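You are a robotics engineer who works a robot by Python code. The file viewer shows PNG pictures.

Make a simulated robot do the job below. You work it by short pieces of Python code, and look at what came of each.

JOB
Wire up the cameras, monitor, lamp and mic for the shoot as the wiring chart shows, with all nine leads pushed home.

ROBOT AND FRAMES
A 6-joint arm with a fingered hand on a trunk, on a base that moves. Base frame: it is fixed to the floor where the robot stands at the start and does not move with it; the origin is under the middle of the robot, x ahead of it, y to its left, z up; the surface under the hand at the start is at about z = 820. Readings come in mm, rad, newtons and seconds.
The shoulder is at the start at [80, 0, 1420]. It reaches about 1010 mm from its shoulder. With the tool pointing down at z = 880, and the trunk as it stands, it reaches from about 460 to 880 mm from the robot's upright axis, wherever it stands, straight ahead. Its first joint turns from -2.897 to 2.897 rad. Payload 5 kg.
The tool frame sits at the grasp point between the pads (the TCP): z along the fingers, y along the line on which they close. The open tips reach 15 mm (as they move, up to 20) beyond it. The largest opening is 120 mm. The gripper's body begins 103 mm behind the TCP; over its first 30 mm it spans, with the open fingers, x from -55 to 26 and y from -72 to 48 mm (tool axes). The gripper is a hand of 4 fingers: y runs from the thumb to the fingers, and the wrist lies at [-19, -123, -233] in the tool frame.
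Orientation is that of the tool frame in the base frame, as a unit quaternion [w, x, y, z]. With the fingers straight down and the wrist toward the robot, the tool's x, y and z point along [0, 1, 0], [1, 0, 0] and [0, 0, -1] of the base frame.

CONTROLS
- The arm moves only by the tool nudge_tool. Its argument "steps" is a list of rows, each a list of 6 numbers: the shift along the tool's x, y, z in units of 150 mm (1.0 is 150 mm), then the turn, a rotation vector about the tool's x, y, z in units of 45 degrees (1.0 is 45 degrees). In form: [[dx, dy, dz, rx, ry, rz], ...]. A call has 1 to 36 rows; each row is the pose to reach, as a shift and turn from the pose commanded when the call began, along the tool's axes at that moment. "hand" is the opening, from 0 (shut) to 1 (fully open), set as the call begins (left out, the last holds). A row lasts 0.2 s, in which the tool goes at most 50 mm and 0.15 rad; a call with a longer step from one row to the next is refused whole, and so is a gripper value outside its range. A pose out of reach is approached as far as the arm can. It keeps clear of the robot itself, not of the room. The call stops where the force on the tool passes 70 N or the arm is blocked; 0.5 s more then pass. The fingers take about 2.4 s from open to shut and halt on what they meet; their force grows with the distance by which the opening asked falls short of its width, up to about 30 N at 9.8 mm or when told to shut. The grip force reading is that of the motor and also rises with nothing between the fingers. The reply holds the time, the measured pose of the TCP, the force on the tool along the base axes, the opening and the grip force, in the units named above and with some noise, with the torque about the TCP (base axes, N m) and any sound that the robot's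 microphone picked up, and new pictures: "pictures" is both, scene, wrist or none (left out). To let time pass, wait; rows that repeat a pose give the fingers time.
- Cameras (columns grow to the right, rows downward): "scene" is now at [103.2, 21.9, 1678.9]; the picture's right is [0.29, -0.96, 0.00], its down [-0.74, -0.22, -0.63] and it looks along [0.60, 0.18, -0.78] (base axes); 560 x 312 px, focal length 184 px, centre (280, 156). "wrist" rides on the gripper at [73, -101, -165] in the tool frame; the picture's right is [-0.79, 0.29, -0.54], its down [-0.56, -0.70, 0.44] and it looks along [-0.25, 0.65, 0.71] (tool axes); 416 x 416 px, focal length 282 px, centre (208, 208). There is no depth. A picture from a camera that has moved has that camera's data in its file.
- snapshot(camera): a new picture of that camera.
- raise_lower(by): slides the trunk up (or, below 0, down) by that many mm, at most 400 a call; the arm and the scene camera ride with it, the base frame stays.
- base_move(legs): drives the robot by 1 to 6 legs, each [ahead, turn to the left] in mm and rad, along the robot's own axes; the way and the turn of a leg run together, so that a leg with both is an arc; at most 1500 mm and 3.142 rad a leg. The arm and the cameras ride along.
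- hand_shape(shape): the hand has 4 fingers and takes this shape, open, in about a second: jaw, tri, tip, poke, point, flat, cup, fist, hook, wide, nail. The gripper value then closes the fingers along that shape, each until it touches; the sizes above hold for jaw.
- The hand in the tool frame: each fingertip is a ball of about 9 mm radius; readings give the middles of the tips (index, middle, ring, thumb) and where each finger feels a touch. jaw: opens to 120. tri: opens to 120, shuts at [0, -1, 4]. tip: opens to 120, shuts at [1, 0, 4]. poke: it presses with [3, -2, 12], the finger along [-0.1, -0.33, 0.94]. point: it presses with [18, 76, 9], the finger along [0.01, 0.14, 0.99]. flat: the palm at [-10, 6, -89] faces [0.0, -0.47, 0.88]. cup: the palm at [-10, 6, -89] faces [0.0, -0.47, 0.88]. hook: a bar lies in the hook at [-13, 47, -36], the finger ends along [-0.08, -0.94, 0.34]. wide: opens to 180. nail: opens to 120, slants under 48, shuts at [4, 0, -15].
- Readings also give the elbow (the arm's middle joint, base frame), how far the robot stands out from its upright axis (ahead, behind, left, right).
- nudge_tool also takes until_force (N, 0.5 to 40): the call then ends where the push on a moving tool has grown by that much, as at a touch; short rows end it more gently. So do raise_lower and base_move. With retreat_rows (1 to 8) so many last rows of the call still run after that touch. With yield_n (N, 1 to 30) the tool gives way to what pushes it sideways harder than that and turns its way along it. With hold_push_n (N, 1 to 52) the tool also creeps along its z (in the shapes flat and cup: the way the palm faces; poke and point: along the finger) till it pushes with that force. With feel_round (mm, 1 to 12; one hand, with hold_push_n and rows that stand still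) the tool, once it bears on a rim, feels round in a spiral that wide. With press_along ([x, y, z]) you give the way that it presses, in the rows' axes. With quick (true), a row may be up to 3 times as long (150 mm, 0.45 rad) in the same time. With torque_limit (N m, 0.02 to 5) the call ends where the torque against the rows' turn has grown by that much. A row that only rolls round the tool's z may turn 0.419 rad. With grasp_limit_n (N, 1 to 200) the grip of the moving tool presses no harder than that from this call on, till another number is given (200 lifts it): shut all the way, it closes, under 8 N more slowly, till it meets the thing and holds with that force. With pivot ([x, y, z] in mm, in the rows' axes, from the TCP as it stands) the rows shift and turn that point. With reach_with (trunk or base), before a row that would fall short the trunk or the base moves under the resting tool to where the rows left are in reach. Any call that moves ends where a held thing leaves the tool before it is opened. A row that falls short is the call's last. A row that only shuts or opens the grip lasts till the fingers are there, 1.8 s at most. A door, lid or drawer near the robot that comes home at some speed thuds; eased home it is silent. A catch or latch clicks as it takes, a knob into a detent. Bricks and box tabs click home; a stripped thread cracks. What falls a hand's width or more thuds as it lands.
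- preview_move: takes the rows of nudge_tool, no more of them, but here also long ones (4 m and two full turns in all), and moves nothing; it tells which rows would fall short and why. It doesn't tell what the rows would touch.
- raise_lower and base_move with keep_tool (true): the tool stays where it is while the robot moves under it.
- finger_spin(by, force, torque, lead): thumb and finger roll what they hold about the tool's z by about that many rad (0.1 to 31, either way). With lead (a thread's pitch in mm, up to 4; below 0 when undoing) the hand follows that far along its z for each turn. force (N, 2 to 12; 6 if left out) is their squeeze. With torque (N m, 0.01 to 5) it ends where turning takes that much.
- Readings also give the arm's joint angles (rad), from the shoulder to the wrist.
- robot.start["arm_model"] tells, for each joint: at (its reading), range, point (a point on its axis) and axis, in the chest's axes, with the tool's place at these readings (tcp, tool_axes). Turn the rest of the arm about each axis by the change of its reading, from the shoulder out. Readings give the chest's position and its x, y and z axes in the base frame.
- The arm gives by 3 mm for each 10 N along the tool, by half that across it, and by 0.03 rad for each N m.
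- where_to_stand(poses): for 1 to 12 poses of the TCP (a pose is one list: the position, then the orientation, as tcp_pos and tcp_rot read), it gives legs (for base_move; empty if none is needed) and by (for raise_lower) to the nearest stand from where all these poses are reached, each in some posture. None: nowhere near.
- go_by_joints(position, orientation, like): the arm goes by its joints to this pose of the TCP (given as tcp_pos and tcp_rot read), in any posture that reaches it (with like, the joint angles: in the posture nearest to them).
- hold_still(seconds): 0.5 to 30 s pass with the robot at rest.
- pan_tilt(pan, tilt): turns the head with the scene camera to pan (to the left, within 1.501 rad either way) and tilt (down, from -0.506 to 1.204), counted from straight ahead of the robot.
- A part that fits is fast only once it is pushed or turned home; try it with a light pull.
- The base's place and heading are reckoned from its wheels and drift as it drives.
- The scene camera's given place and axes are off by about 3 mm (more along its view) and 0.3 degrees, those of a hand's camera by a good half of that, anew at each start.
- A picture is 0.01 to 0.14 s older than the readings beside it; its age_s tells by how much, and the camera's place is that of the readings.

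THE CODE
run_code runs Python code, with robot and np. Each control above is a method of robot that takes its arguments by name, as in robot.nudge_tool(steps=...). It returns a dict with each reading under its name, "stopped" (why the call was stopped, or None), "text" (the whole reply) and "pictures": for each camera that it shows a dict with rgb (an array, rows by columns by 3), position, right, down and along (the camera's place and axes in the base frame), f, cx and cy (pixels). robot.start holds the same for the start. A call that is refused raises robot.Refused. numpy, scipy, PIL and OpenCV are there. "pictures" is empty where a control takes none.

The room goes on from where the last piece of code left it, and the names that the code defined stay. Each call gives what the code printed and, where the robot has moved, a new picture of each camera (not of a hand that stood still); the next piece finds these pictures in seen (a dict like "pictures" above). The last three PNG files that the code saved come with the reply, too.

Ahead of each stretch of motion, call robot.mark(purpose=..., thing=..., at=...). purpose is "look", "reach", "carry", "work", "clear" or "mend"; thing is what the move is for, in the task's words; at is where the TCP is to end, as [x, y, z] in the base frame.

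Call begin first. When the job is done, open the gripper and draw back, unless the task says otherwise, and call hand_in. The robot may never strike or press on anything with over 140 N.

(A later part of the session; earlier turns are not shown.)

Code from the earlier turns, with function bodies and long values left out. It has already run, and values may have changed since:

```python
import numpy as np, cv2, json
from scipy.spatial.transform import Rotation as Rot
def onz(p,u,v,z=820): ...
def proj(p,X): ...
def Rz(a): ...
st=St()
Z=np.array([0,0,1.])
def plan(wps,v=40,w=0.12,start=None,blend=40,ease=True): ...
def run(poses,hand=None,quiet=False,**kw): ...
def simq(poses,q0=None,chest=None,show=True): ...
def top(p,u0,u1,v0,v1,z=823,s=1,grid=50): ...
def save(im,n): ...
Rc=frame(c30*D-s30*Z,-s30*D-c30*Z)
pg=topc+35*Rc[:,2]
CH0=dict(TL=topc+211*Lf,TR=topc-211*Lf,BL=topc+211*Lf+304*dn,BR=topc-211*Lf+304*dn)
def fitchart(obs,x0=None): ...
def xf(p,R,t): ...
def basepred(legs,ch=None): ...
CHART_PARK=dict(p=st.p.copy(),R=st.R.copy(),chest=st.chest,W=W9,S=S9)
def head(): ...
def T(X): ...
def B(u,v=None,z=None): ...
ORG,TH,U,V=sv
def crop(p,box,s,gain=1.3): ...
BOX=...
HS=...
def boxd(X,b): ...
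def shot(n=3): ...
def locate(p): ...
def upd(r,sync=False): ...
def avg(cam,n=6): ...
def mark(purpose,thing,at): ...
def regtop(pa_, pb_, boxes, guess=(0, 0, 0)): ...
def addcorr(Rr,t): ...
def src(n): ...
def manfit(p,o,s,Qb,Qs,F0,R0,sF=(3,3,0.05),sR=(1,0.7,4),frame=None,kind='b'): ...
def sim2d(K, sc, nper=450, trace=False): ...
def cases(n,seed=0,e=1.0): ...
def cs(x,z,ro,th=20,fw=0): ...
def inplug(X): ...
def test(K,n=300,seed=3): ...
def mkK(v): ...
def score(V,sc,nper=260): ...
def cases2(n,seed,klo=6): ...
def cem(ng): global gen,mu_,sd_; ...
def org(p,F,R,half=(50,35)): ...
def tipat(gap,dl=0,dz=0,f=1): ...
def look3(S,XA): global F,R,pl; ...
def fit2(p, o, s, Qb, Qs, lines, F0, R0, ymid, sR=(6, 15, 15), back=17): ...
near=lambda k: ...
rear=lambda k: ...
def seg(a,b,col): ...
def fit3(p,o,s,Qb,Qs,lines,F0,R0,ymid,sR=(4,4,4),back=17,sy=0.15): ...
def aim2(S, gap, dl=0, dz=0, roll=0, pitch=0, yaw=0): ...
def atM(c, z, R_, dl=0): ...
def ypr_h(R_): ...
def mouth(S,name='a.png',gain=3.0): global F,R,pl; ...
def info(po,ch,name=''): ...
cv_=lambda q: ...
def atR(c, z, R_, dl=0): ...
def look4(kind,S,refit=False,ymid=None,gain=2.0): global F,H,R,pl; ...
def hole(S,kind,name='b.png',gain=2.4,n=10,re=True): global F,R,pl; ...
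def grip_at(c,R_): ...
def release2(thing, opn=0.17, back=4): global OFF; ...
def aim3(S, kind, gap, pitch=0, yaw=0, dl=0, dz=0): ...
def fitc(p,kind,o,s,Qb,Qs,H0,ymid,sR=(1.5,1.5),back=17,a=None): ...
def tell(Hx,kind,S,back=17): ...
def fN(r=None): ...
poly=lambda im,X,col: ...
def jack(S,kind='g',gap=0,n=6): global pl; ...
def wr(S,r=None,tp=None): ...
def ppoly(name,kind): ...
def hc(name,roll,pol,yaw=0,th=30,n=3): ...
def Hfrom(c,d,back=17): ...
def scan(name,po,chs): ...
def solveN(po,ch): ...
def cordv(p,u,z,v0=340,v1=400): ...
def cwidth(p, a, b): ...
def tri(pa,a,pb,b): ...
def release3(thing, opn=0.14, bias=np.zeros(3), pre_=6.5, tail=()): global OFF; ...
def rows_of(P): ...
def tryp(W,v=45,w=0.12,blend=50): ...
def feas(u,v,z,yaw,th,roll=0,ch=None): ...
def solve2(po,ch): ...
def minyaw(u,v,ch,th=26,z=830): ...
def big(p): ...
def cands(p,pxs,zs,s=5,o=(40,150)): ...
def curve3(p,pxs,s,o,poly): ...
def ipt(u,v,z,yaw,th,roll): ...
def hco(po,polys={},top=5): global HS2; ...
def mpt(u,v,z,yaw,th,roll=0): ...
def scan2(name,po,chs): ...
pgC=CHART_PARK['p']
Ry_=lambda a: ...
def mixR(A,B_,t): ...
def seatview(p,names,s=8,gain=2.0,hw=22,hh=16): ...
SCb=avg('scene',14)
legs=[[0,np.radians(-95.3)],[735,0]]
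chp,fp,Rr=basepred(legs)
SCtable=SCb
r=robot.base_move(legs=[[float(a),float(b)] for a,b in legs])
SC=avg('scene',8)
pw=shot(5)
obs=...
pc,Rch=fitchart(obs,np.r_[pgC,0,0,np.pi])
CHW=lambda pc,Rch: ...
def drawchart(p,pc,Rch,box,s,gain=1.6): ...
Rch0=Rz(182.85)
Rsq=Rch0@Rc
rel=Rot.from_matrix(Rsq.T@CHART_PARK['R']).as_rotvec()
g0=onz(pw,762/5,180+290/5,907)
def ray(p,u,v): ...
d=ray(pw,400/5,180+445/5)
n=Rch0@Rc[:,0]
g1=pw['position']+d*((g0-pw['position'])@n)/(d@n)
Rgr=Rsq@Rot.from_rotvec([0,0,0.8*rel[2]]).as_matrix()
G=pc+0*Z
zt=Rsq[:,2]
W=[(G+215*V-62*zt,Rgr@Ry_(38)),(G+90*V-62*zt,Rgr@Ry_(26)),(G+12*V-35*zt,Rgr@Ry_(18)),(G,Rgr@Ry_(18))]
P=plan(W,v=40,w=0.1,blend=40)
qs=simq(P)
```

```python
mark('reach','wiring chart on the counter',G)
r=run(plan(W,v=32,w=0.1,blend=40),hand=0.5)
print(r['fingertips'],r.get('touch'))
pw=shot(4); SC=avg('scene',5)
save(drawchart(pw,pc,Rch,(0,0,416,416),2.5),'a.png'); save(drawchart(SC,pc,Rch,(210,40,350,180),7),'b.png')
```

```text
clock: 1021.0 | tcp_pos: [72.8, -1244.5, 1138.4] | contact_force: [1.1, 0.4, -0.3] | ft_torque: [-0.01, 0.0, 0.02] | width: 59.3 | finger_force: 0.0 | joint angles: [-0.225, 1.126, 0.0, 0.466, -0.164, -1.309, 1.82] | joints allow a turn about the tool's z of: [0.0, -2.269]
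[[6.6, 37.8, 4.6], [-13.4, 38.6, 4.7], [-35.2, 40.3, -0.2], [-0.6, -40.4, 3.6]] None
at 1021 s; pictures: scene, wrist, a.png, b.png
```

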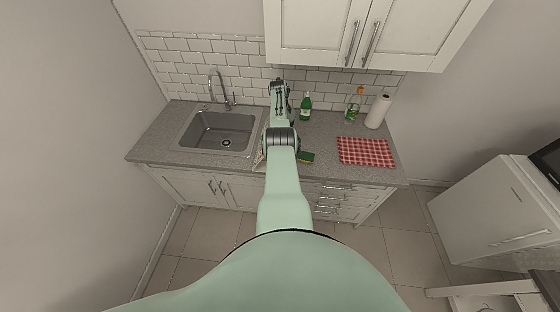

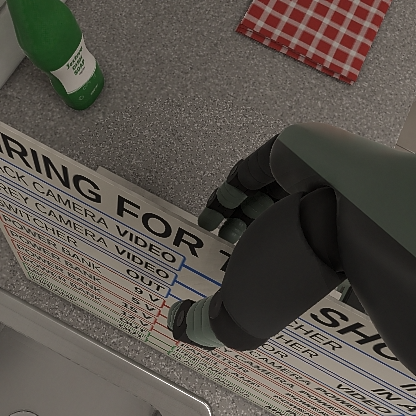

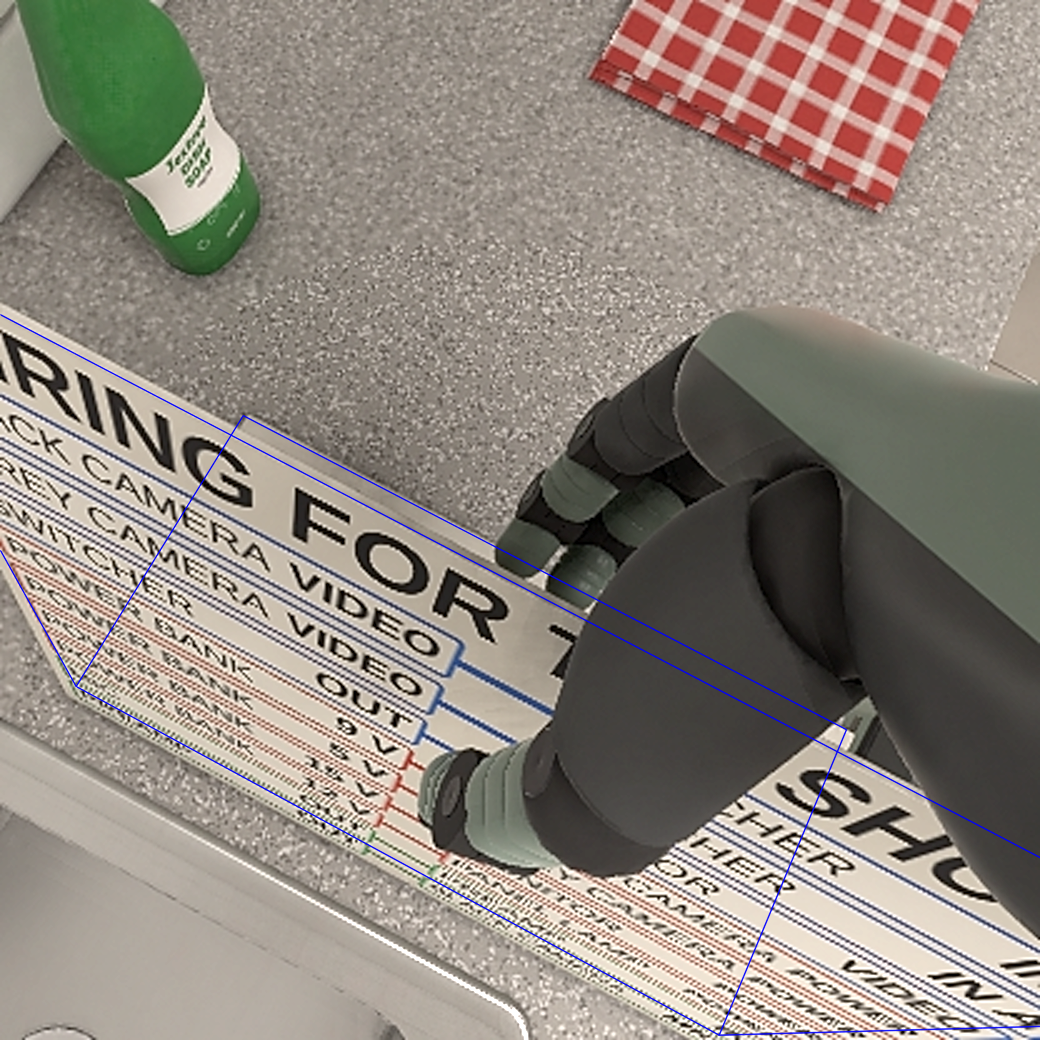

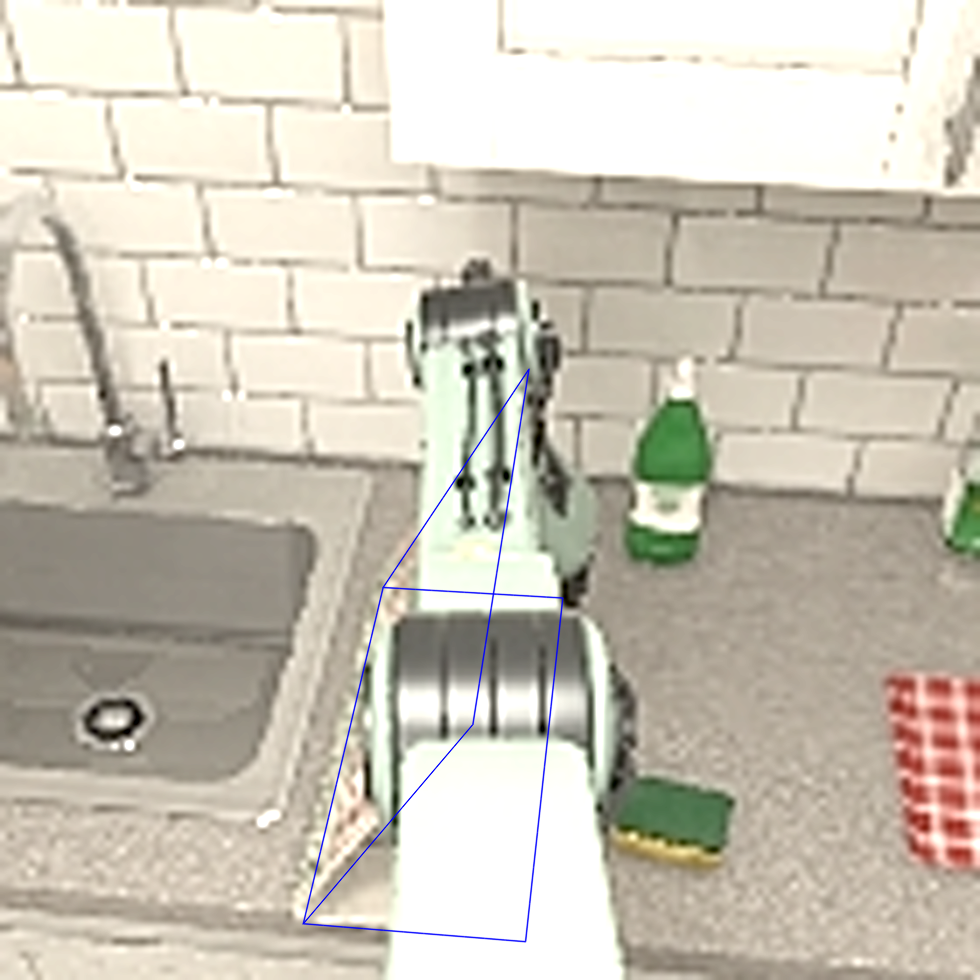

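```python
mark('reach','wiring chart on the counter',G)
r=run([(st.cp,st.cR)]*7,hand=0,grasp_limit_n=200)
print(r['fingertips'],r.get('touch'))
pw=shot(4); SC=avg('scene',5)
save(drawchart(pw,pc,Rch,(0,0,416,416),2.5),'a.png')
print('drawer corner',[T(onz(SC,425,288,z_)).round(0) for z_ in (300,600,750)])
print('tap',[T(onz(SC,140+350/5,400/5,z_)).round(0) for z_ in (1100,1150,1200)], T(onz(SC,140+440/5,545/5,910)).round(0))
print('bottle',T(onz(SC,140+822/5,595/5,907)).round(0),'sponge',T(onz(SC,140+830/5,785/5,930)).round(0))
```

```text
clock: 1024.7 | tcp_pos: [72.6, -1245.3, 1137.2] | contact_force: [-0.8, -1.5, 0.8] | mean force: [-0.05, -0.19, 0.19] | ft_torque: [-0.07, 0.06, 0.01] | width: 0.0 | finger_force: 30.5 | touch: [[8.0, -1.4, 5.6], [-12.6, -2.6, 4.7], [-34.7, -5.0, 0.2], [0.2, -5.0, 3.3]] | joint angles: [-0.227, 1.126, 0.0, 0.463, -0.168, -1.304, 1.822] | joints allow a turn about the tool's z of: [0.0, -2.269]
[[6.7, 5.0, 5.2], [-13.0, 2.6, 3.4], [-34.4, 1.1, -0.4], [1.2, -12.1, 3.2]] [[8.0, -1.4, 5.6], [-12.6, -2.6, 4.7], [-34.7, -5.0, 0.2], [0.2, -5.0, 3.3]]
Traceback (most recent call last):
  File "code605", line 6, in <module>
    print('drawer corner',[T(onz(SC,425,288,z_)).round(0) for z_ in (300,600,750)])
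                             ~~~^^^^^^^^^^^^^^^
  File "code2", line 12, in onz
    o,d=ray(p,u,v); return o+d*(z-o[2])/d[2]
    ^^^
ValueError: too many values to unpack (expected 2)
at 1025 s; pictures: scene, wrist, a.png
```

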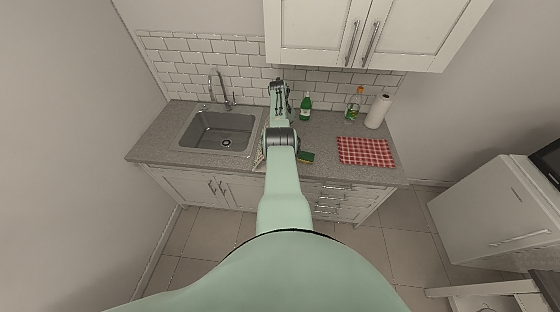

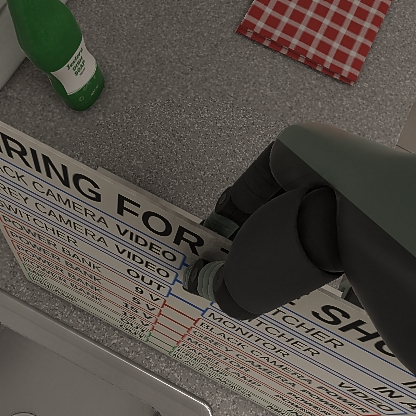

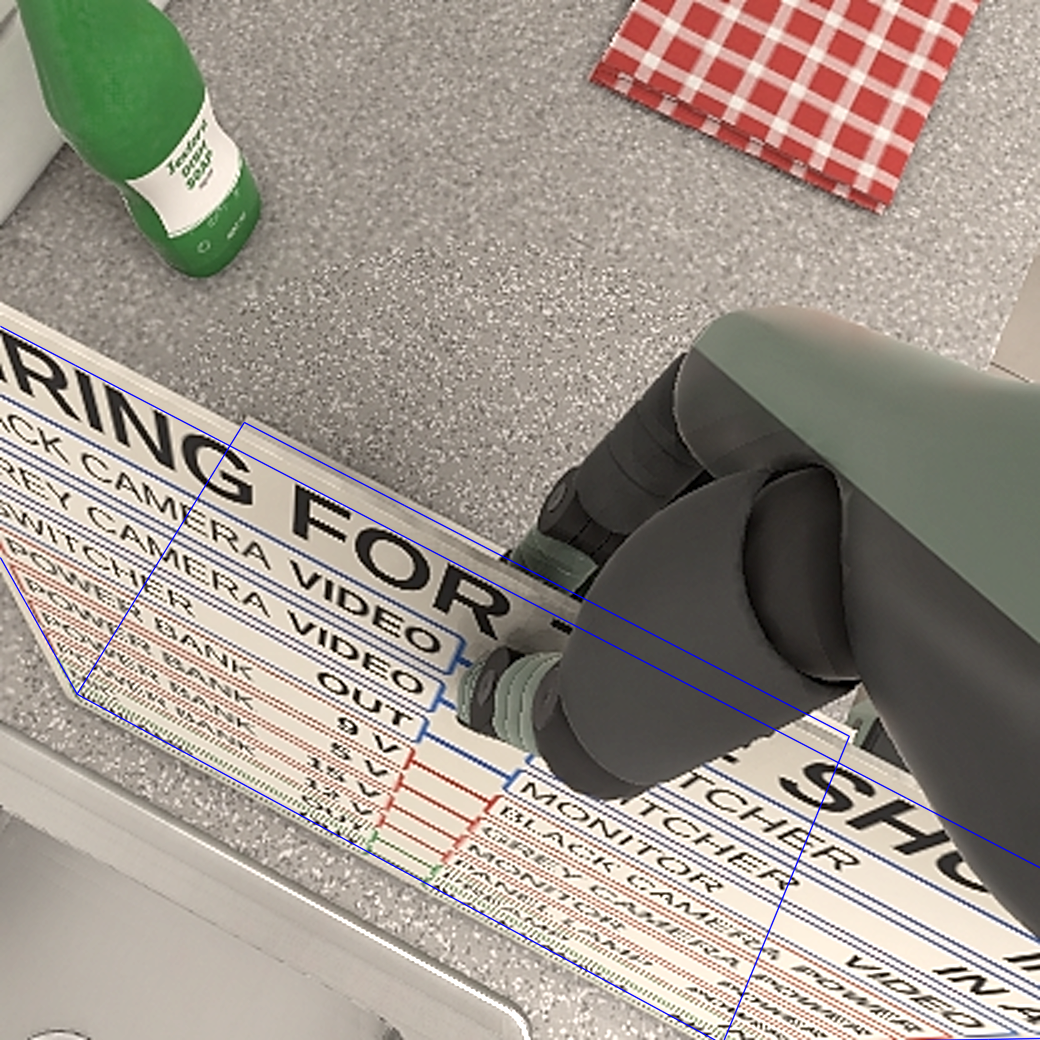

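```python
def ray(p,u,v):
    d=p['along']+(u-p['cx'])/p['f']*p['right']+(v-p['cy'])/p['f']*p['down']; return p['position'],d/np.linalg.norm(d)
print('drawer corner',[T(onz(SC,425,288,z_)).round(0) for z_ in (300,600,750)])
print('tap',[T(onz(SC,140+350/5,400/5,z_)).round(0) for z_ in (1100,1150,1200)], T(onz(SC,140+440/5,545/5,910)).round(0))
print('bottle',T(onz(SC,140+822/5,595/5,907)).round(0),'sponge',T(onz(SC,140+830/5,785/5,930)).round(0))
R_grip=st.cR.copy(); p_grip=st.cp.copy()
CHT={k:R_grip.T@(v-p_grip) for k,v in CHW(pc,Rch).items()}   # chart corners in the tool frame
def chartpts(p,R):
    C={k:p+R@v for k,v in CHT.items()}; out=[]
    for a,b in [('TL','TR'),('TR','BR'),('BR','BL'),('BL','TL'),('BL','RL'),('RL','RR'),('RR','BR')]:
        out+=[C[a]*(1-t)+C[b]*t for t in np.linspace(0,1,9)]
    return np.array(out)
for yaw in (0,30,60,90):
    for rad,z_ in ((760,1200),(800,1200),(840,1200)):
        row=[]
        for be in (-94,-85):
            p_=B(119.4+rad*np.cos(np.radians(be)),-335+rad*np.sin(np.radians(be)),z_)
            q=solve2((p_,Rz(yaw)@R_grip),st.chest); row.append(None if q is None else q[[0,3,5,6]].round(2).tolist())
        print(yaw,rad,row)
```

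```text
drawer corner [array([-826., -634.,  300.]), array([-637., -595.,  600.]), array([-543., -576.,  750.])]
tap [array([  794., -1645.,  1100.]), array([  747., -1560.,  1150.]), array([  700., -1476.,  1200.])] [  677. -1568.   910.]
bottle [   77. -1526.   907.] sponge [   54. -1147.   930.]
0 760 [[0.02, 1.55, -1.92, 1.51], [-0.19, 1.55, -1.94, 1.68]]
0 800 [[0.02, 1.37, -1.83, 1.52], [-0.18, 1.37, -1.85, 1.7]]
0 840 [[0.02, 1.16, -1.72, 1.53], [-0.18, 1.16, -1.74, 1.71]]
30 760 [[0.1, 1.44, -1.87, 1.0], [-0.1, 1.48, -1.88, 1.17]]
30 800 [[0.09, 1.24, -1.77, 1.0], [-0.1, 1.29, -1.78, 1.17]]
30 840 [[0.09, 1.0, -1.64, 0.99], [-0.11, 1.07, -1.66, 1.17]]
60 760 [[0.14, 1.2, -1.84, 0.49], [-0.05, 1.29, -1.85, 0.66]]
60 800 [[0.13, 0.96, -1.72, 0.46], [-0.05, 1.06, -1.73, 0.64]]
60 840 [[0.12, 0.57, -1.52, 0.42], [-0.06, 0.75, -1.57, 0.62]]
90 760 [[0.13, 0.85, -1.82, -0.04], [-0.04, 0.98, -1.82, 0.14]]
90 800 [None, [-0.04, 0.61, -1.64, 0.09]]
90 840 [None, None]
at 1025 s; pictures: none, as the robot has not moved
```

```python
BOX2=dict(BOX); BOX2.update(plugs=(845,912,100,670,820,940),counter=(-700,1175,-1650,-1015,0,907),tap=(620,820,-1650,-1380,900,1230),bottle=(30,125,-1580,-1470,900,1130),sponge=(0,110,-1190,-1110,900,940),cup=(-500,305,-1650,-1275,1400,2100))
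def chk2(poses):
    best={}
    for j,(p_,R_) in enumerate(poses):
        pts=[(T(x),0) for x in chartpts(p_,R_)]+[(T(p_+R_@np.array(c,float)),r_) for n,c,r_ in HS]
        for k,b in BOX2.items():
            d=min(boxd(x,b)-r_ for x,r_ in pts)
            if k not in best or d<best[k][0]: best[k]=(round(d),j)
    print(sorted(best.items(),key=lambda kv:kv[1][0])[:7])
def carry(yaw,rad,be,z_=1205): return (B(119.4+rad*np.cos(np.radians(be)),-335+rad*np.sin(np.radians(be)),z_),Rz(yaw)@R_grip)
CAR=carry(60,765,-88)
WA=[(p_grip+34*Z+4*V,R_grip),(p_grip+60*Z+50*V-20*U,Rz(8)@R_grip),CAR]
PA=plan(WA,v=22,w=0.075,blend=25); qs=simq(PA); print(qs[:,5].min(),qs[:,3].min()); chk2(PA[3:])
def simbase(legs,pose,n=12):
    out=[];bs=[]
    for i in range(len(legs)):
        for t in np.linspace(0,1,n)[1:]:
            ch,fp,Rr=basepred(legs[:i]+[[legs[i][0]*t,legs[i][1]*t]]); out.append((fp(pose[0]),Rr@pose[1])); bs.append(T(ch[0])[:2])
    return out,np.array(bs),ch
a=np.radians(94.4+23)
for b,rho,d in [(110,150,190),(120,130,160),(100,170,215)]:
    legs=[[-b,0],[-rho*a,a],[d,0]]
    out,bs,ch=simbase(legs,CAR); print(legs,'base min u',bs[:,0].min().round(),'end',bs[-1].round(),'tcp',T(out[-1][0]).round()); chk2(out)
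    for dz in (0,60):
        q=solve2((B(735,430,1054+dz),Rz(177.15)@R_grip),ch); print(None if q is None else q.round(2))
```

```text
n 18 worst 0.0 qend [0.01, 0.85, 0.0, 1.24, 0.24, -1.84, 0.61] maxstep 0.16
-1.8418472276026934 0.5691531212893892
[('sponge', (29, 5)), ('counter', (49, 0)), ('cup', (53, 0)), ('bottle', (85, 0)), ('tap', (237, 3)), ('table', (749, 4)), ('wall', (765, 9))]
[[-110, 0], [np.float64(-307.35248127620144), np.float64(2.049016541841343)], [190, 0]] base min u -81.0 end [94. -2.] tcp [ 759.  373. 1205.]
[('lamp', (25, 18)), ('plugs', (32, 18)), ('sponge', (33, 0)), ('mon', (43, 19)), ('shelfb', (61, 18)), ('counter', (62, 0)), ('wshelf', (66, 32))]
[-0.08  0.75  0.    0.98  0.21 -1.47  0.62]
[-0.08  0.77  0.    1.11  0.2  -1.62  0.65]
[[-120, 0], [np.float64(-266.3721504393746), np.float64(2.049016541841343)], [160, 0]] base min u -52.0 end [ 95. -24.] tcp [ 760.  352. 1205.]
[('mon', (22, 19)), ('lamp', (26, 18)), ('plugs', (31, 18)), ('sponge', (33, 0)), ('shelfb', (60, 18)), ('counter', (62, 0)), ('wshelf', (65, 32))]
[-0.11  0.78  0.    0.92  0.2  -1.43  0.64]
[-0.11  0.8   0.    1.06  0.2  -1.59  0.67]
[[-100, 0], [np.float64(-348.3328121130283), np.float64(2.049016541841343)], [215, 0]] base min u -109.0 end [89. 17.] tcp [ 754.  393. 1205.]
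[('lamp', (25, 18)), ('plugs', (33, 18)), ('sponge', (33, 0)), ('shelfb', (61, 18)), ('counter', (62, 0)), ('mon', (64, 19)), ('wshelf', (70, 32))]
[-0.05  0.73  0.    1.01  0.21 -1.49  0.59]
[-0.05  0.76  0.    1.14  0.21 -1.64  0.62]
at 1025 s; pictures: none, as the robot has not moved
```

```python
for yaw,rad,be in [(70,730,-88),(78,715,-88),(78,715,-92)]:
    CAR=carry(yaw,rad,be,1208); q=solve2(CAR,st.chest); print(yaw,rad,be,None if q is None else q.round(2))
    for hh,b,rho,d in [(18,90,170,205),(22,80,175,225)]:
        a=np.radians(94.4+hh); legs=[[-b,0],[-rho*a,a],[d,0]]
        out,bs,ch=simbase(legs,CAR,24); print(hh,'base min u',bs[:,0].min().round(),'end',bs[-1].round(),'tcp',T(out[-1][0]).round(),'chart yaw',round(182.85+yaw+94.4+hh-360)); chk2(out)
```

```text
70 730 -88 [ 0.03  0.81  0.    1.33  0.29 -1.93  0.46]
18 base min u -96.0 end [99. -8.] tcp [ 762.  294. 1208.] chart yaw 5
[('plugs', (38, 40)), ('sponge', (38, 0)), ('wshelf', (58, 68)), ('counter', (66, 0)), ('lamp', (69, 39)), ('shelfb', (80, 39)), ('mon', (83, 68))]
22 base min u -115.0 end [94.  4.] tcp [ 735.  351. 1208.] chart yaw 9
[('sponge', (38, 0)), ('plugs', (43, 39)), ('counter', (66, 0)), ('lamp', (71, 39)), ('wshelf', (78, 68)), ('shelfb', (85, 39)), ('low', (86, 39))]
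78 715 -88 [ 0.03  0.81  0.    1.34  0.32 -1.97  0.33]
18 base min u -96.0 end [99. -8.] tcp [ 749.  288. 1208.] chart yaw 13
[('plugs', (37, 68)), ('sponge', (40, 0)), ('lamp', (65, 68)), ('wshelf', (65, 68)), ('counter', (67, 3)), ('shelfb', (81, 68)), ('mon', (81, 68))]
22 base min u -115.0 end [94.  4.] tcp [ 721.  344. 1208.] chart yaw 17
[('plugs', (38, 68)), ('sponge', (40, 0)), ('counter', (67, 4)), ('lamp', (79, 68)), ('mon', (80, 68)), ('wshelf', (86, 68)), ('low', (90, 68))]
78 715 -92 [ 0.11  0.82  0.    1.3   0.33 -1.98  0.26]
18 base min u -96.0 end [99. -8.] tcp [ 768.  241. 1208.] chart yaw 13
[('plugs', (36, 67)), ('sponge', (37, 0)), ('wshelf', (51, 68)), ('lamp', (56, 68)), ('counter', (67, 3)), ('mon', (71, 68)), ('shelfb', (74, 68))]
22 base min u -115.0 end [94.  4.] tcp [ 744.  299. 1208.] chart yaw 17
[('plugs', (36, 68)), ('sponge', (37, 0)), ('lamp', (57, 68)), ('wshelf', (67, 68)), ('counter', (67, 4)), ('mon', (70, 68)), ('shelfb', (76, 68))]
at 1025 s; pictures: none, as the robot has not moved
```

```python
CAR=carry(66,735,-86,1210)
WA=[(p_grip+40*Z+4*V,R_grip),(p_grip+70*Z+50*V-12*U,Rz(8)@R_grip),CAR]
PA=plan(WA,v=20,w=0.075,blend=25); qs=simq(PA); print(qs[:,5].min(),qs[:,3].min()); chk2(PA[3:])
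pv=robot.preview_move(steps=rows_of(PA)); print(pv['text'].split('\n')[0])
mark('carry','wiring chart back to its place on the table',CAR[0])
r=run(PA)
print(r['fingertips'],r.get('touch'))
pw=shot(4); SC=avg('scene',6)
pcN=st.p+st.R@(R_grip.T@(pc-p_grip)); RchN=st.R@R_grip.T@Rch
save(drawchart(pw,pcN,RchN,(0,0,416,416),2.5),'a.png'); save(drawchart(SC,pcN,RchN,(200,70,360,220),7),'b.png')
```

```text
n 20 worst 0.0 qend [-0.02, 0.8, 0.0, 1.36, 0.26, -1.93, 0.56] maxstep 0.14
-1.9252579044502005 0.5625743290205824
[('sponge', (38, 12)), ('cup', (43, 0)), ('counter', (52, 0)), ('bottle', (79, 0)), ('tap', (226, 4)), ('table', (739, 6)), ('wall', (742, 10))]
every row is in reach
clock: 1029.1 | tcp_pos: [35.2, -1076.2, 1209.7] | contact_force: [-0.3, 0.2, -2.8] | ft_torque: [-0.13, 0.04, 0.0] | width: 0.0 | finger_force: 30.0 | touch: [[8.7, -2.7, 5.6], [-14.1, -3.5, 4.9], [-34.7, -5.8, 0.6], [-0.4, -5.9, 2.1]] | joint angles: [-0.017, 0.799, 0.0, 1.36, 0.26, -1.925, 0.562] | joints allow a turn about the tool's z of: [0.175, -1.571]
[[9.2, 4.5, 4.7], [-14.9, 2.9, 4.0], [-36.5, 1.5, -0.1], [0.2, -11.2, 2.8]] [[8.7, -2.7, 5.6], [-14.1, -3.5, 4.9], [-34.7, -5.8, 0.6], [-0.4, -5.9, 2.1]]
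at 1029 s; pictures: scene, wrist, a.png, b.png
```

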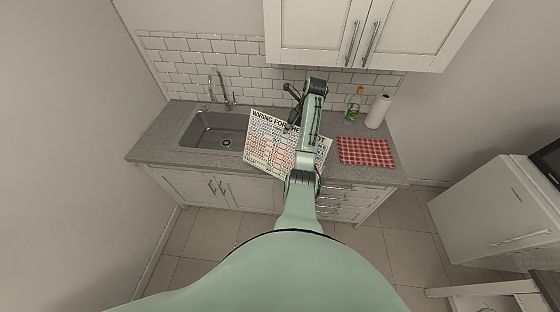

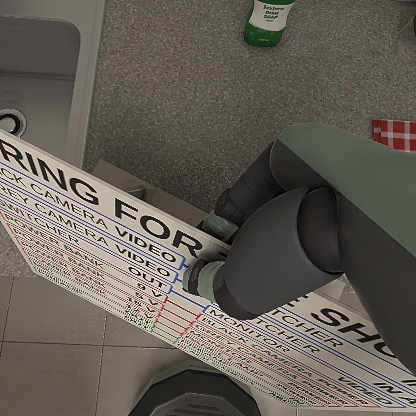

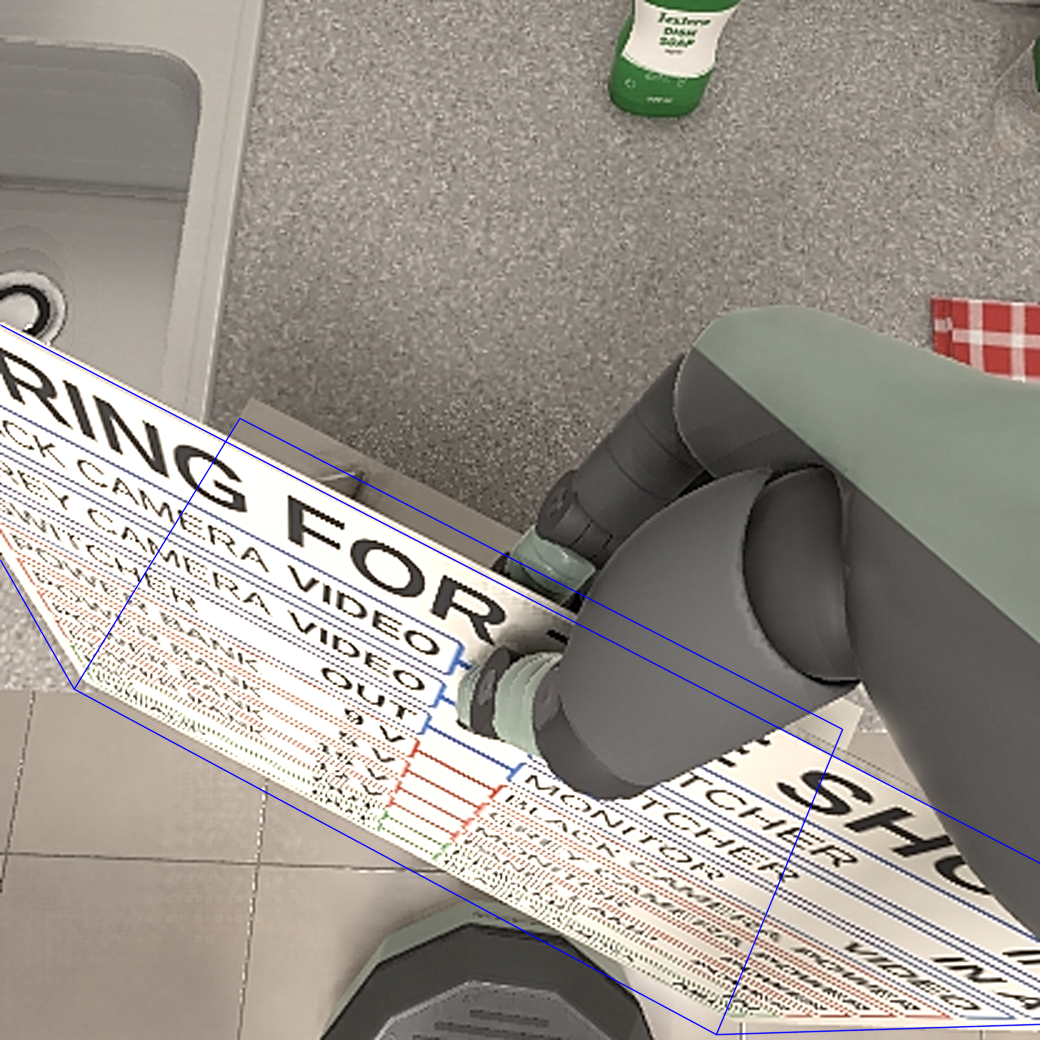

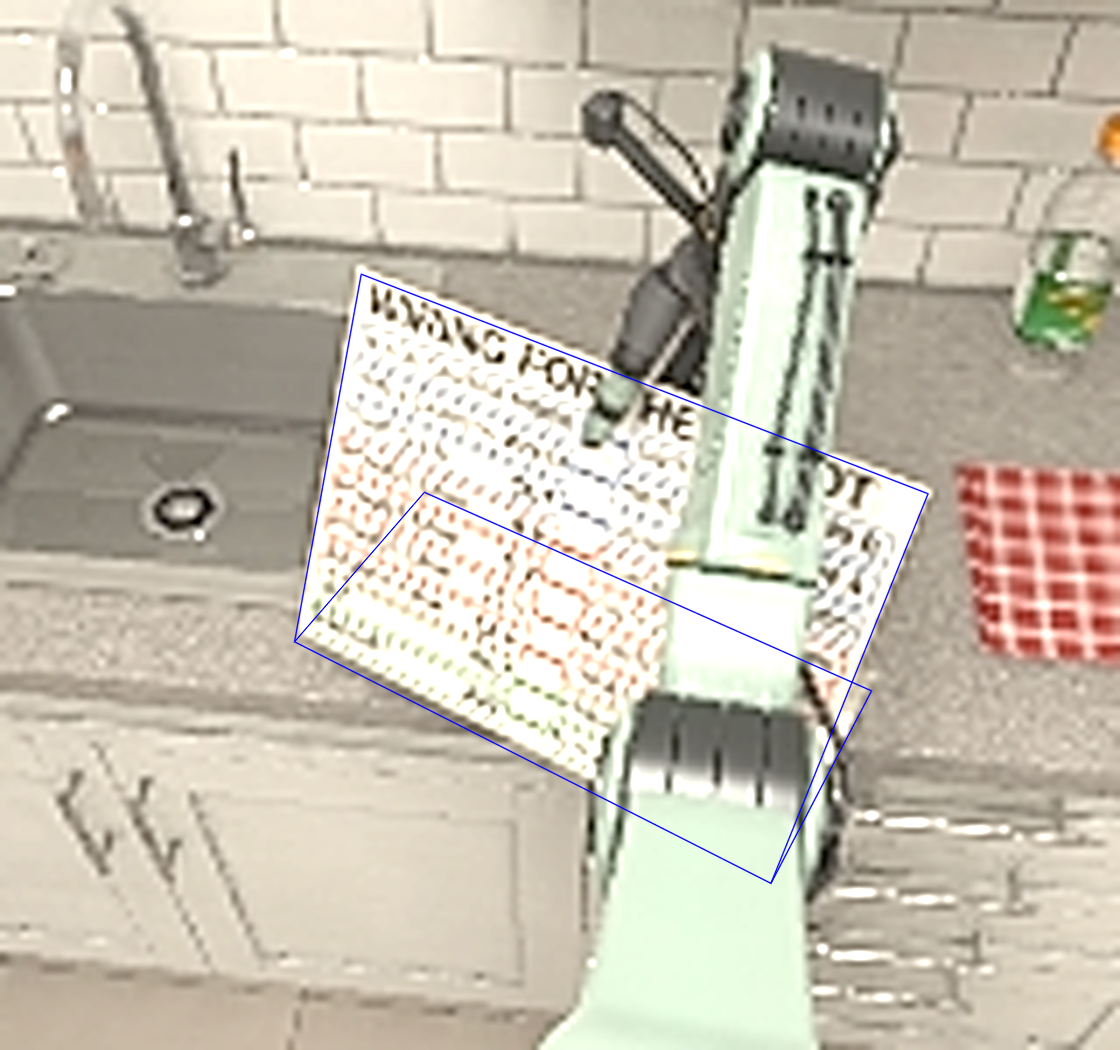

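```python
a=np.radians(94.4+22); legs=[[-75,0],[-183*a,a],[232,0]]
out,bs,ch=simbase(legs,(st.cp,st.cR),24); print('base min u',bs[:,0].min().round(),'end',bs[-1].round(),'tcp',T(out[-1][0]).round()); chk2(out)
mark('carry','wiring chart back to its place on the table',out[45][0])
r=robot.base_move(legs=[[float(x),float(y)] for x,y in legs[:2]]); upd(r,True); print(r['stopped'],T(st.chest[0]),head(),T(st.p),r['contact_force'],r.get('touch'))
SC=avg('scene',8); pw=shot(4)
save(crop(SC,(160,70,440,260),5,1.6),'a.png')
save(np.hstack([top(SCtable,440,1200,-280,940,z=821,s=0.6),top(SC,440,1200,-280,940,z=821,s=0.6)]),'b.png')
```

```text
base min u -125.0 end [90.  9.] tcp [ 723.  380. 1210.]
[('plugs', (39, 39)), ('sponge', (40, 0)), ('lamp', (61, 39)), ('counter', (68, 6)), ('shelfb', (81, 39)), ('low', (83, 39)), ('wshelf', (90, 68))]
None [-122.82  -87.47 1554.8 ] 24.004196185856987 [ 496.88  307.86 1208.6 ] [-0.2, 0.0, -2.4] [[7.7, -1.8, 4.9], [-14.9, -3.0, 4.8], [-35.2, -4.7, 1.3], [0.3, -5.7, 1.4]]
at 1036 s; pictures: scene, wrist, a.png, b.png
```

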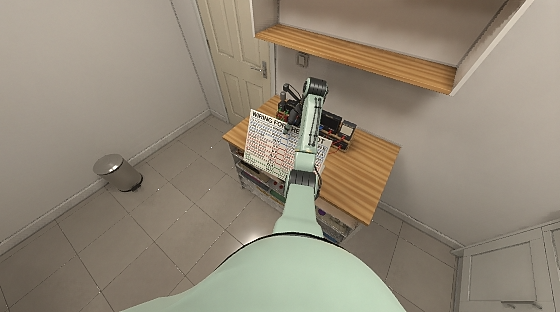

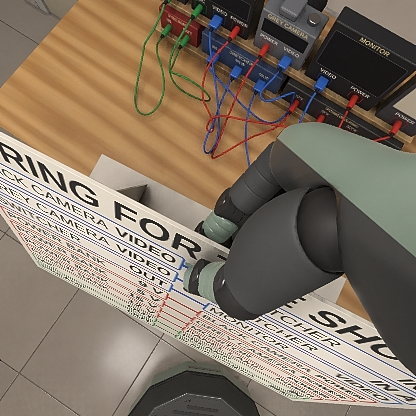

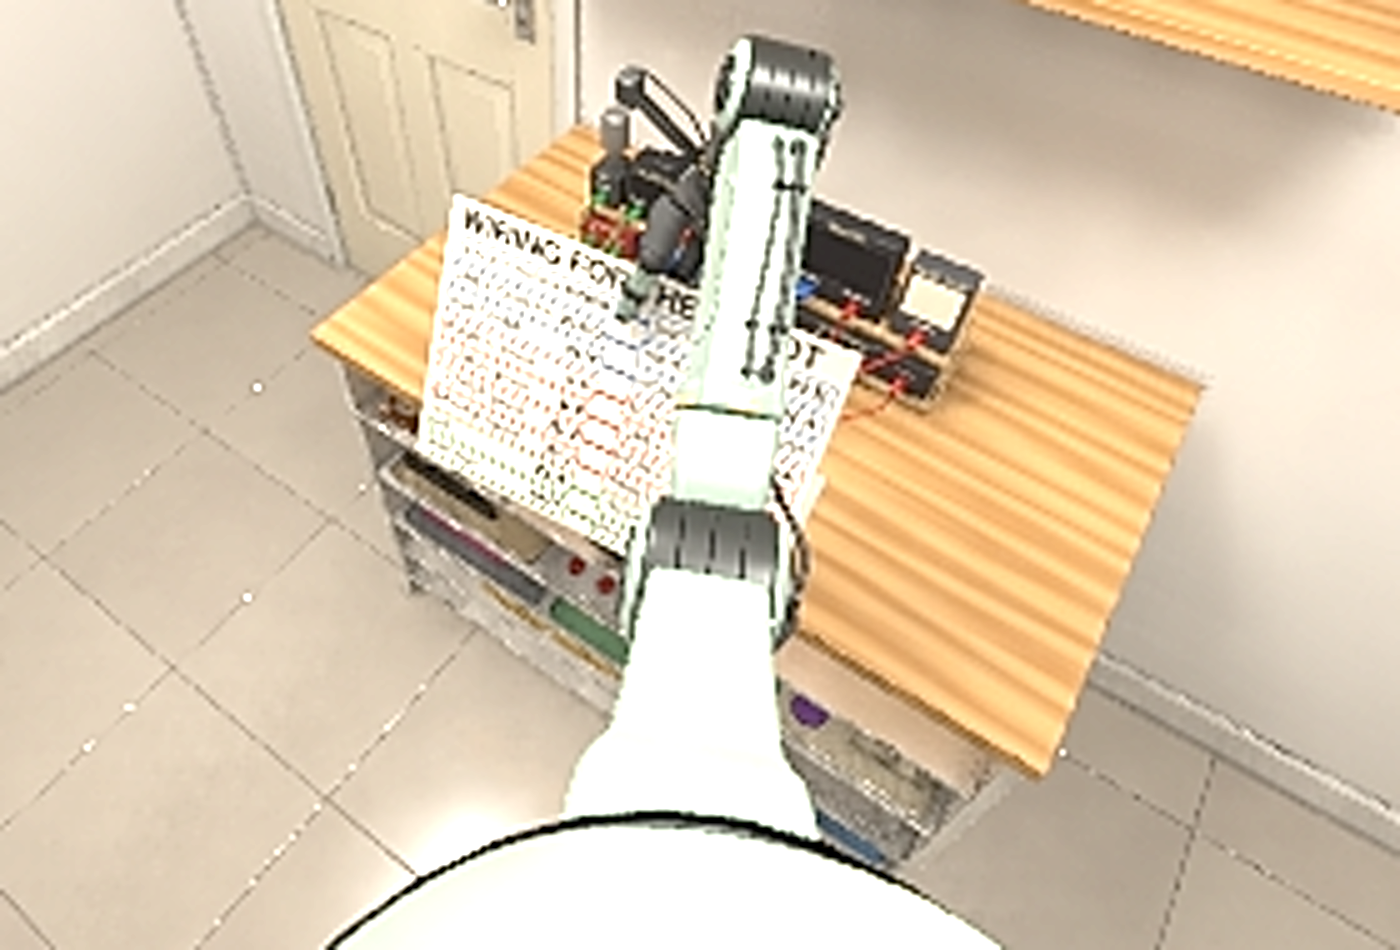

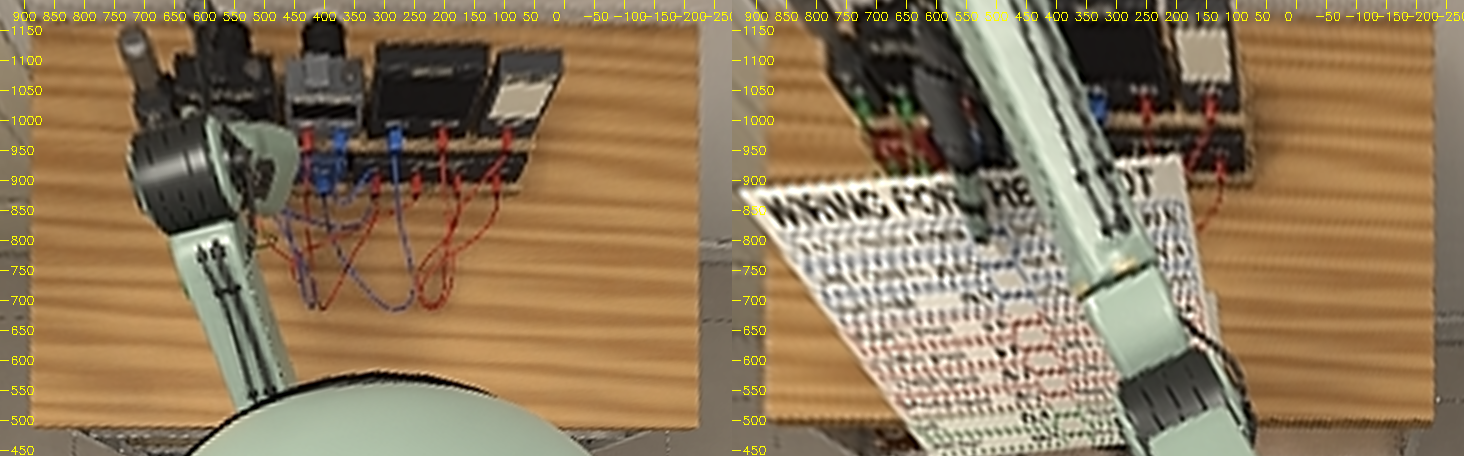

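```python
Rr,t=regtop(SCtable,SC,[(470,1150,-250,30),(470,780,800,910)]); addcorr(Rr,t)
SC=xf(SC,Rr,t); pw=xf(pw,Rr,t); print(T(st.chest[0]),head(),T(st.p))
plw=locate(pw)
S0=dict(robot.start['pictures']['scene'])
for k in ('position','right','down','along'): S0[k]=np.array(S0[k],float)
R0_,t0_=regtop(SCtable,S0,[(470,1150,-250,-20),(470,560,0,300)])
S0c=xf(S0,R0_,t0_)
save(np.hstack([top(SCtable,440,1200,-280,940,z=821,s=0.6),top(S0c,440,1200,-280,940,z=821,s=0.6)]),'b.png')
print({k:T(R0_@v+t0_).round(0).tolist() for k,v in CH0.items()},T(R0_@pg+t0_))
save(drawchart(S0,pg,np.eye(3),(190,90,330,220),8),'a.png')
save(crop(pw,(100,0,416,200),4.5,1.5),'c.png')
```

```text
reg [-12, 6, 0] [-10.45   5.32  -0.13] 0.8
[-134.34  -80.11 1554.8 ] 23.877449872020602 [ 486.23  313.85 1208.6 ]
pnp n 13 med err 0.34 x [-5.77 -0.34  0.2  -5.03  1.55 -0.1 ]
reg [0, -6, -1] [-1.94 -3.38 -0.58] 0.46
{'TL': [777.0, 643.0, 1085.0], 'TR': [758.0, 221.0, 1085.0], 'BL': [625.0, 650.0, 822.0], 'BR': [606.0, 228.0, 822.0], 'RL': [813.0, 641.0, 822.0], 'RR': [794.0, 220.0, 822.0]} [ 749.95  432.91 1054.69]
at 1036 s; pictures: b.png, a.png, c.png
```

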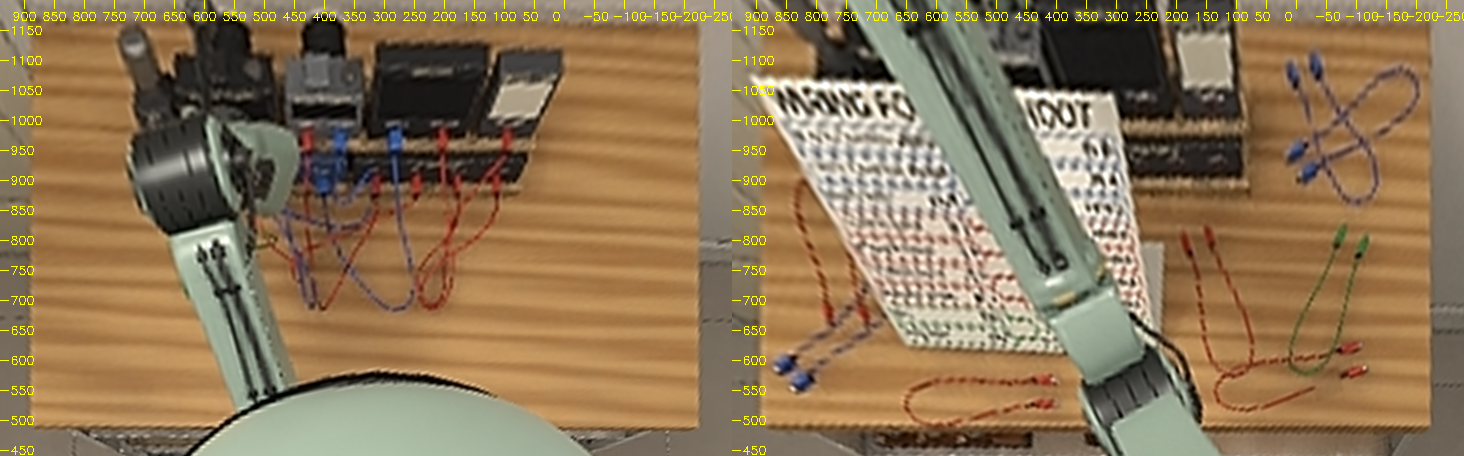

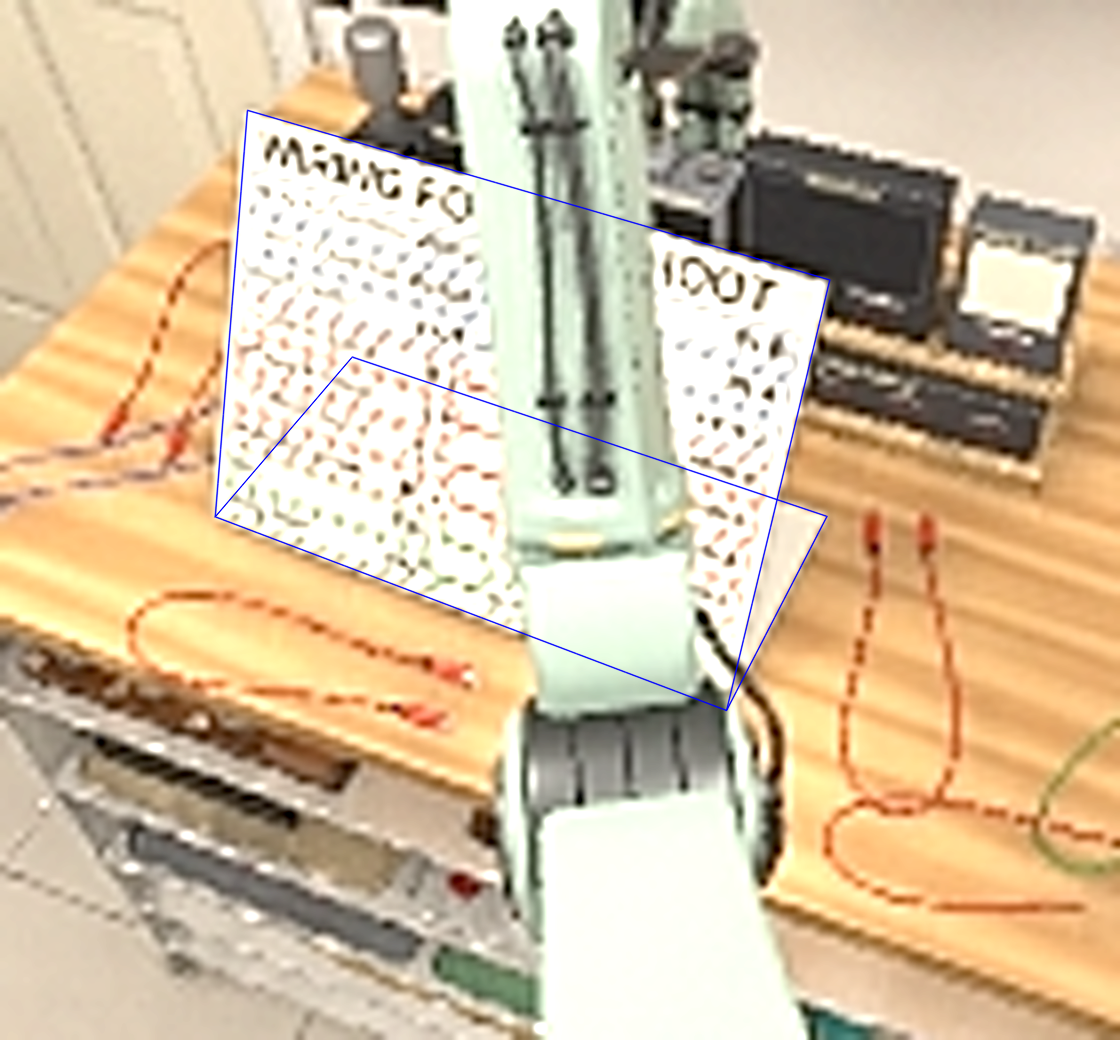

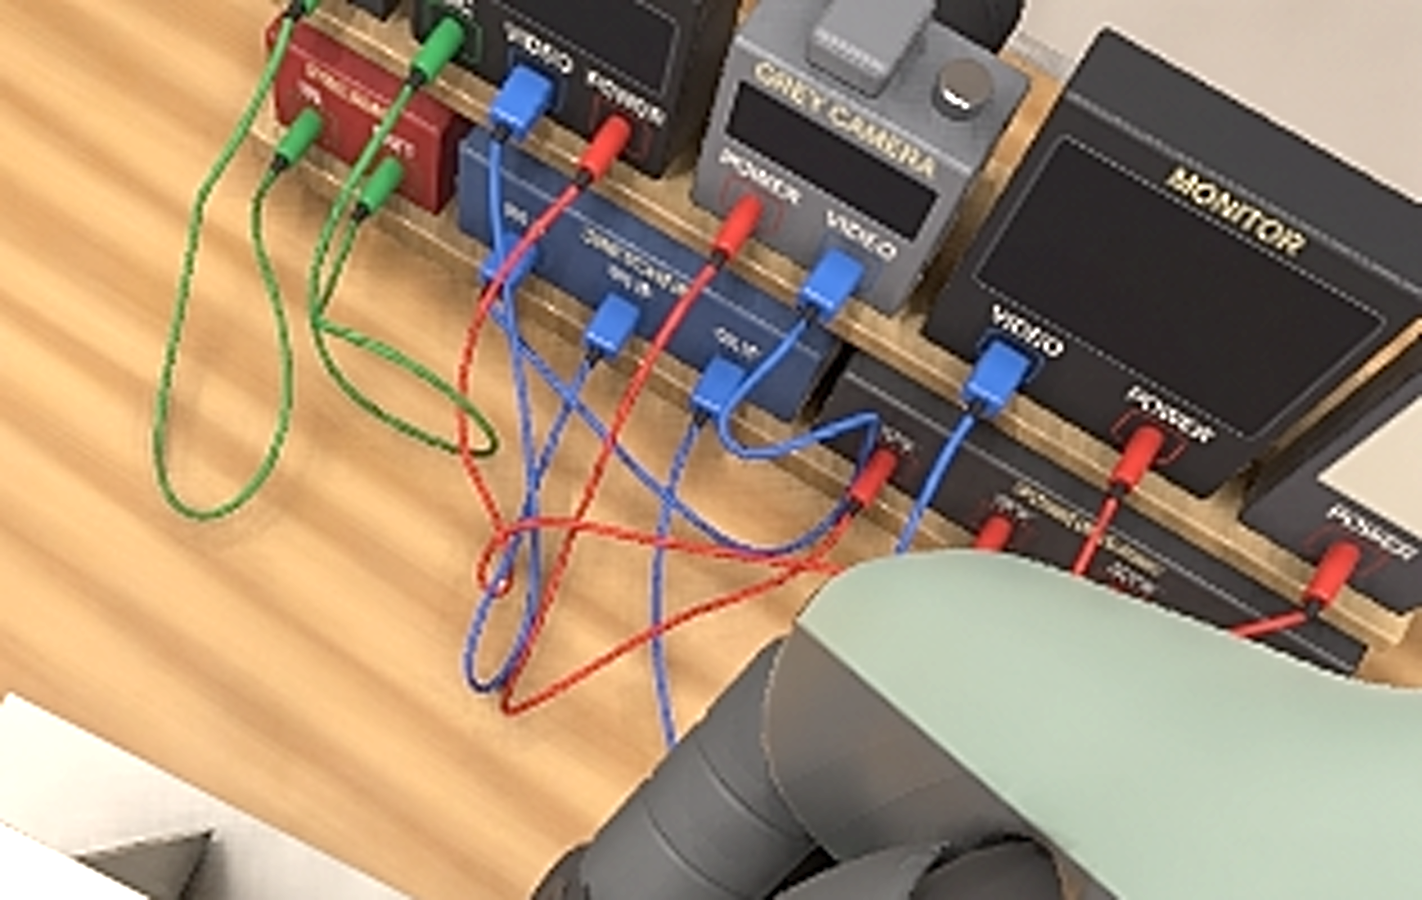

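```python
CORDS0=plw
legs=[[250,0]]
out,bs,ch=simbase(legs,(st.cp,st.cR),8); print('end',bs[-1].round(),'tcp',T(out[-1][0]).round()); chk2(out)
mark('carry','wiring chart back to its place on the table',out[-1][0])
r=robot.base_move(legs=[[250.0,0.0]]); upd(r,True); print(r['stopped'],T(st.chest[0]),head(),T(st.p),r['contact_force'],r.get('touch'))
SC=avg('scene',8); pw=shot(6)
Rr,t=regtop(SCtable,SC,[(470,1150,-250,30),(470,560,780,910)])
plw=locate(pw)
save(crop(pw,(0,0,416,416),2.5,1.5),'a.png'); save(crop(SC,(200,70,420,260),6,1.6),'b.png')
```

```text
end [94. 21.] tcp [ 715.  415. 1209.]
[('plugs', (66, 6)), ('wshelf', (96, 6)), ('mon', (118, 6)), ('low', (119, 6)), ('shelfb', (125, 6)), ('lamp', (128, 6)), ('grey', (130, 6))]
None [  92.54   17.65 1552.9 ] 23.511384871375213 [ 716.55  409.   1209.  ] [-0.5, -0.4, -3.1] [[7.8, -2.4, 5.1], [-14.4, -3.1, 4.9], [-34.8, -4.4, 0.5], [-1.2, -6.4, 2.1]]
reg [0, 6, 0] [-3.81  3.2   0.2 ] 0.66
pnp n 4 med err 1.25 x [ -0.11  -0.13  -0.16 -11.29  14.18   0.4 ]
at 1038 s; pictures: scene, wrist, a.png, b.png
```

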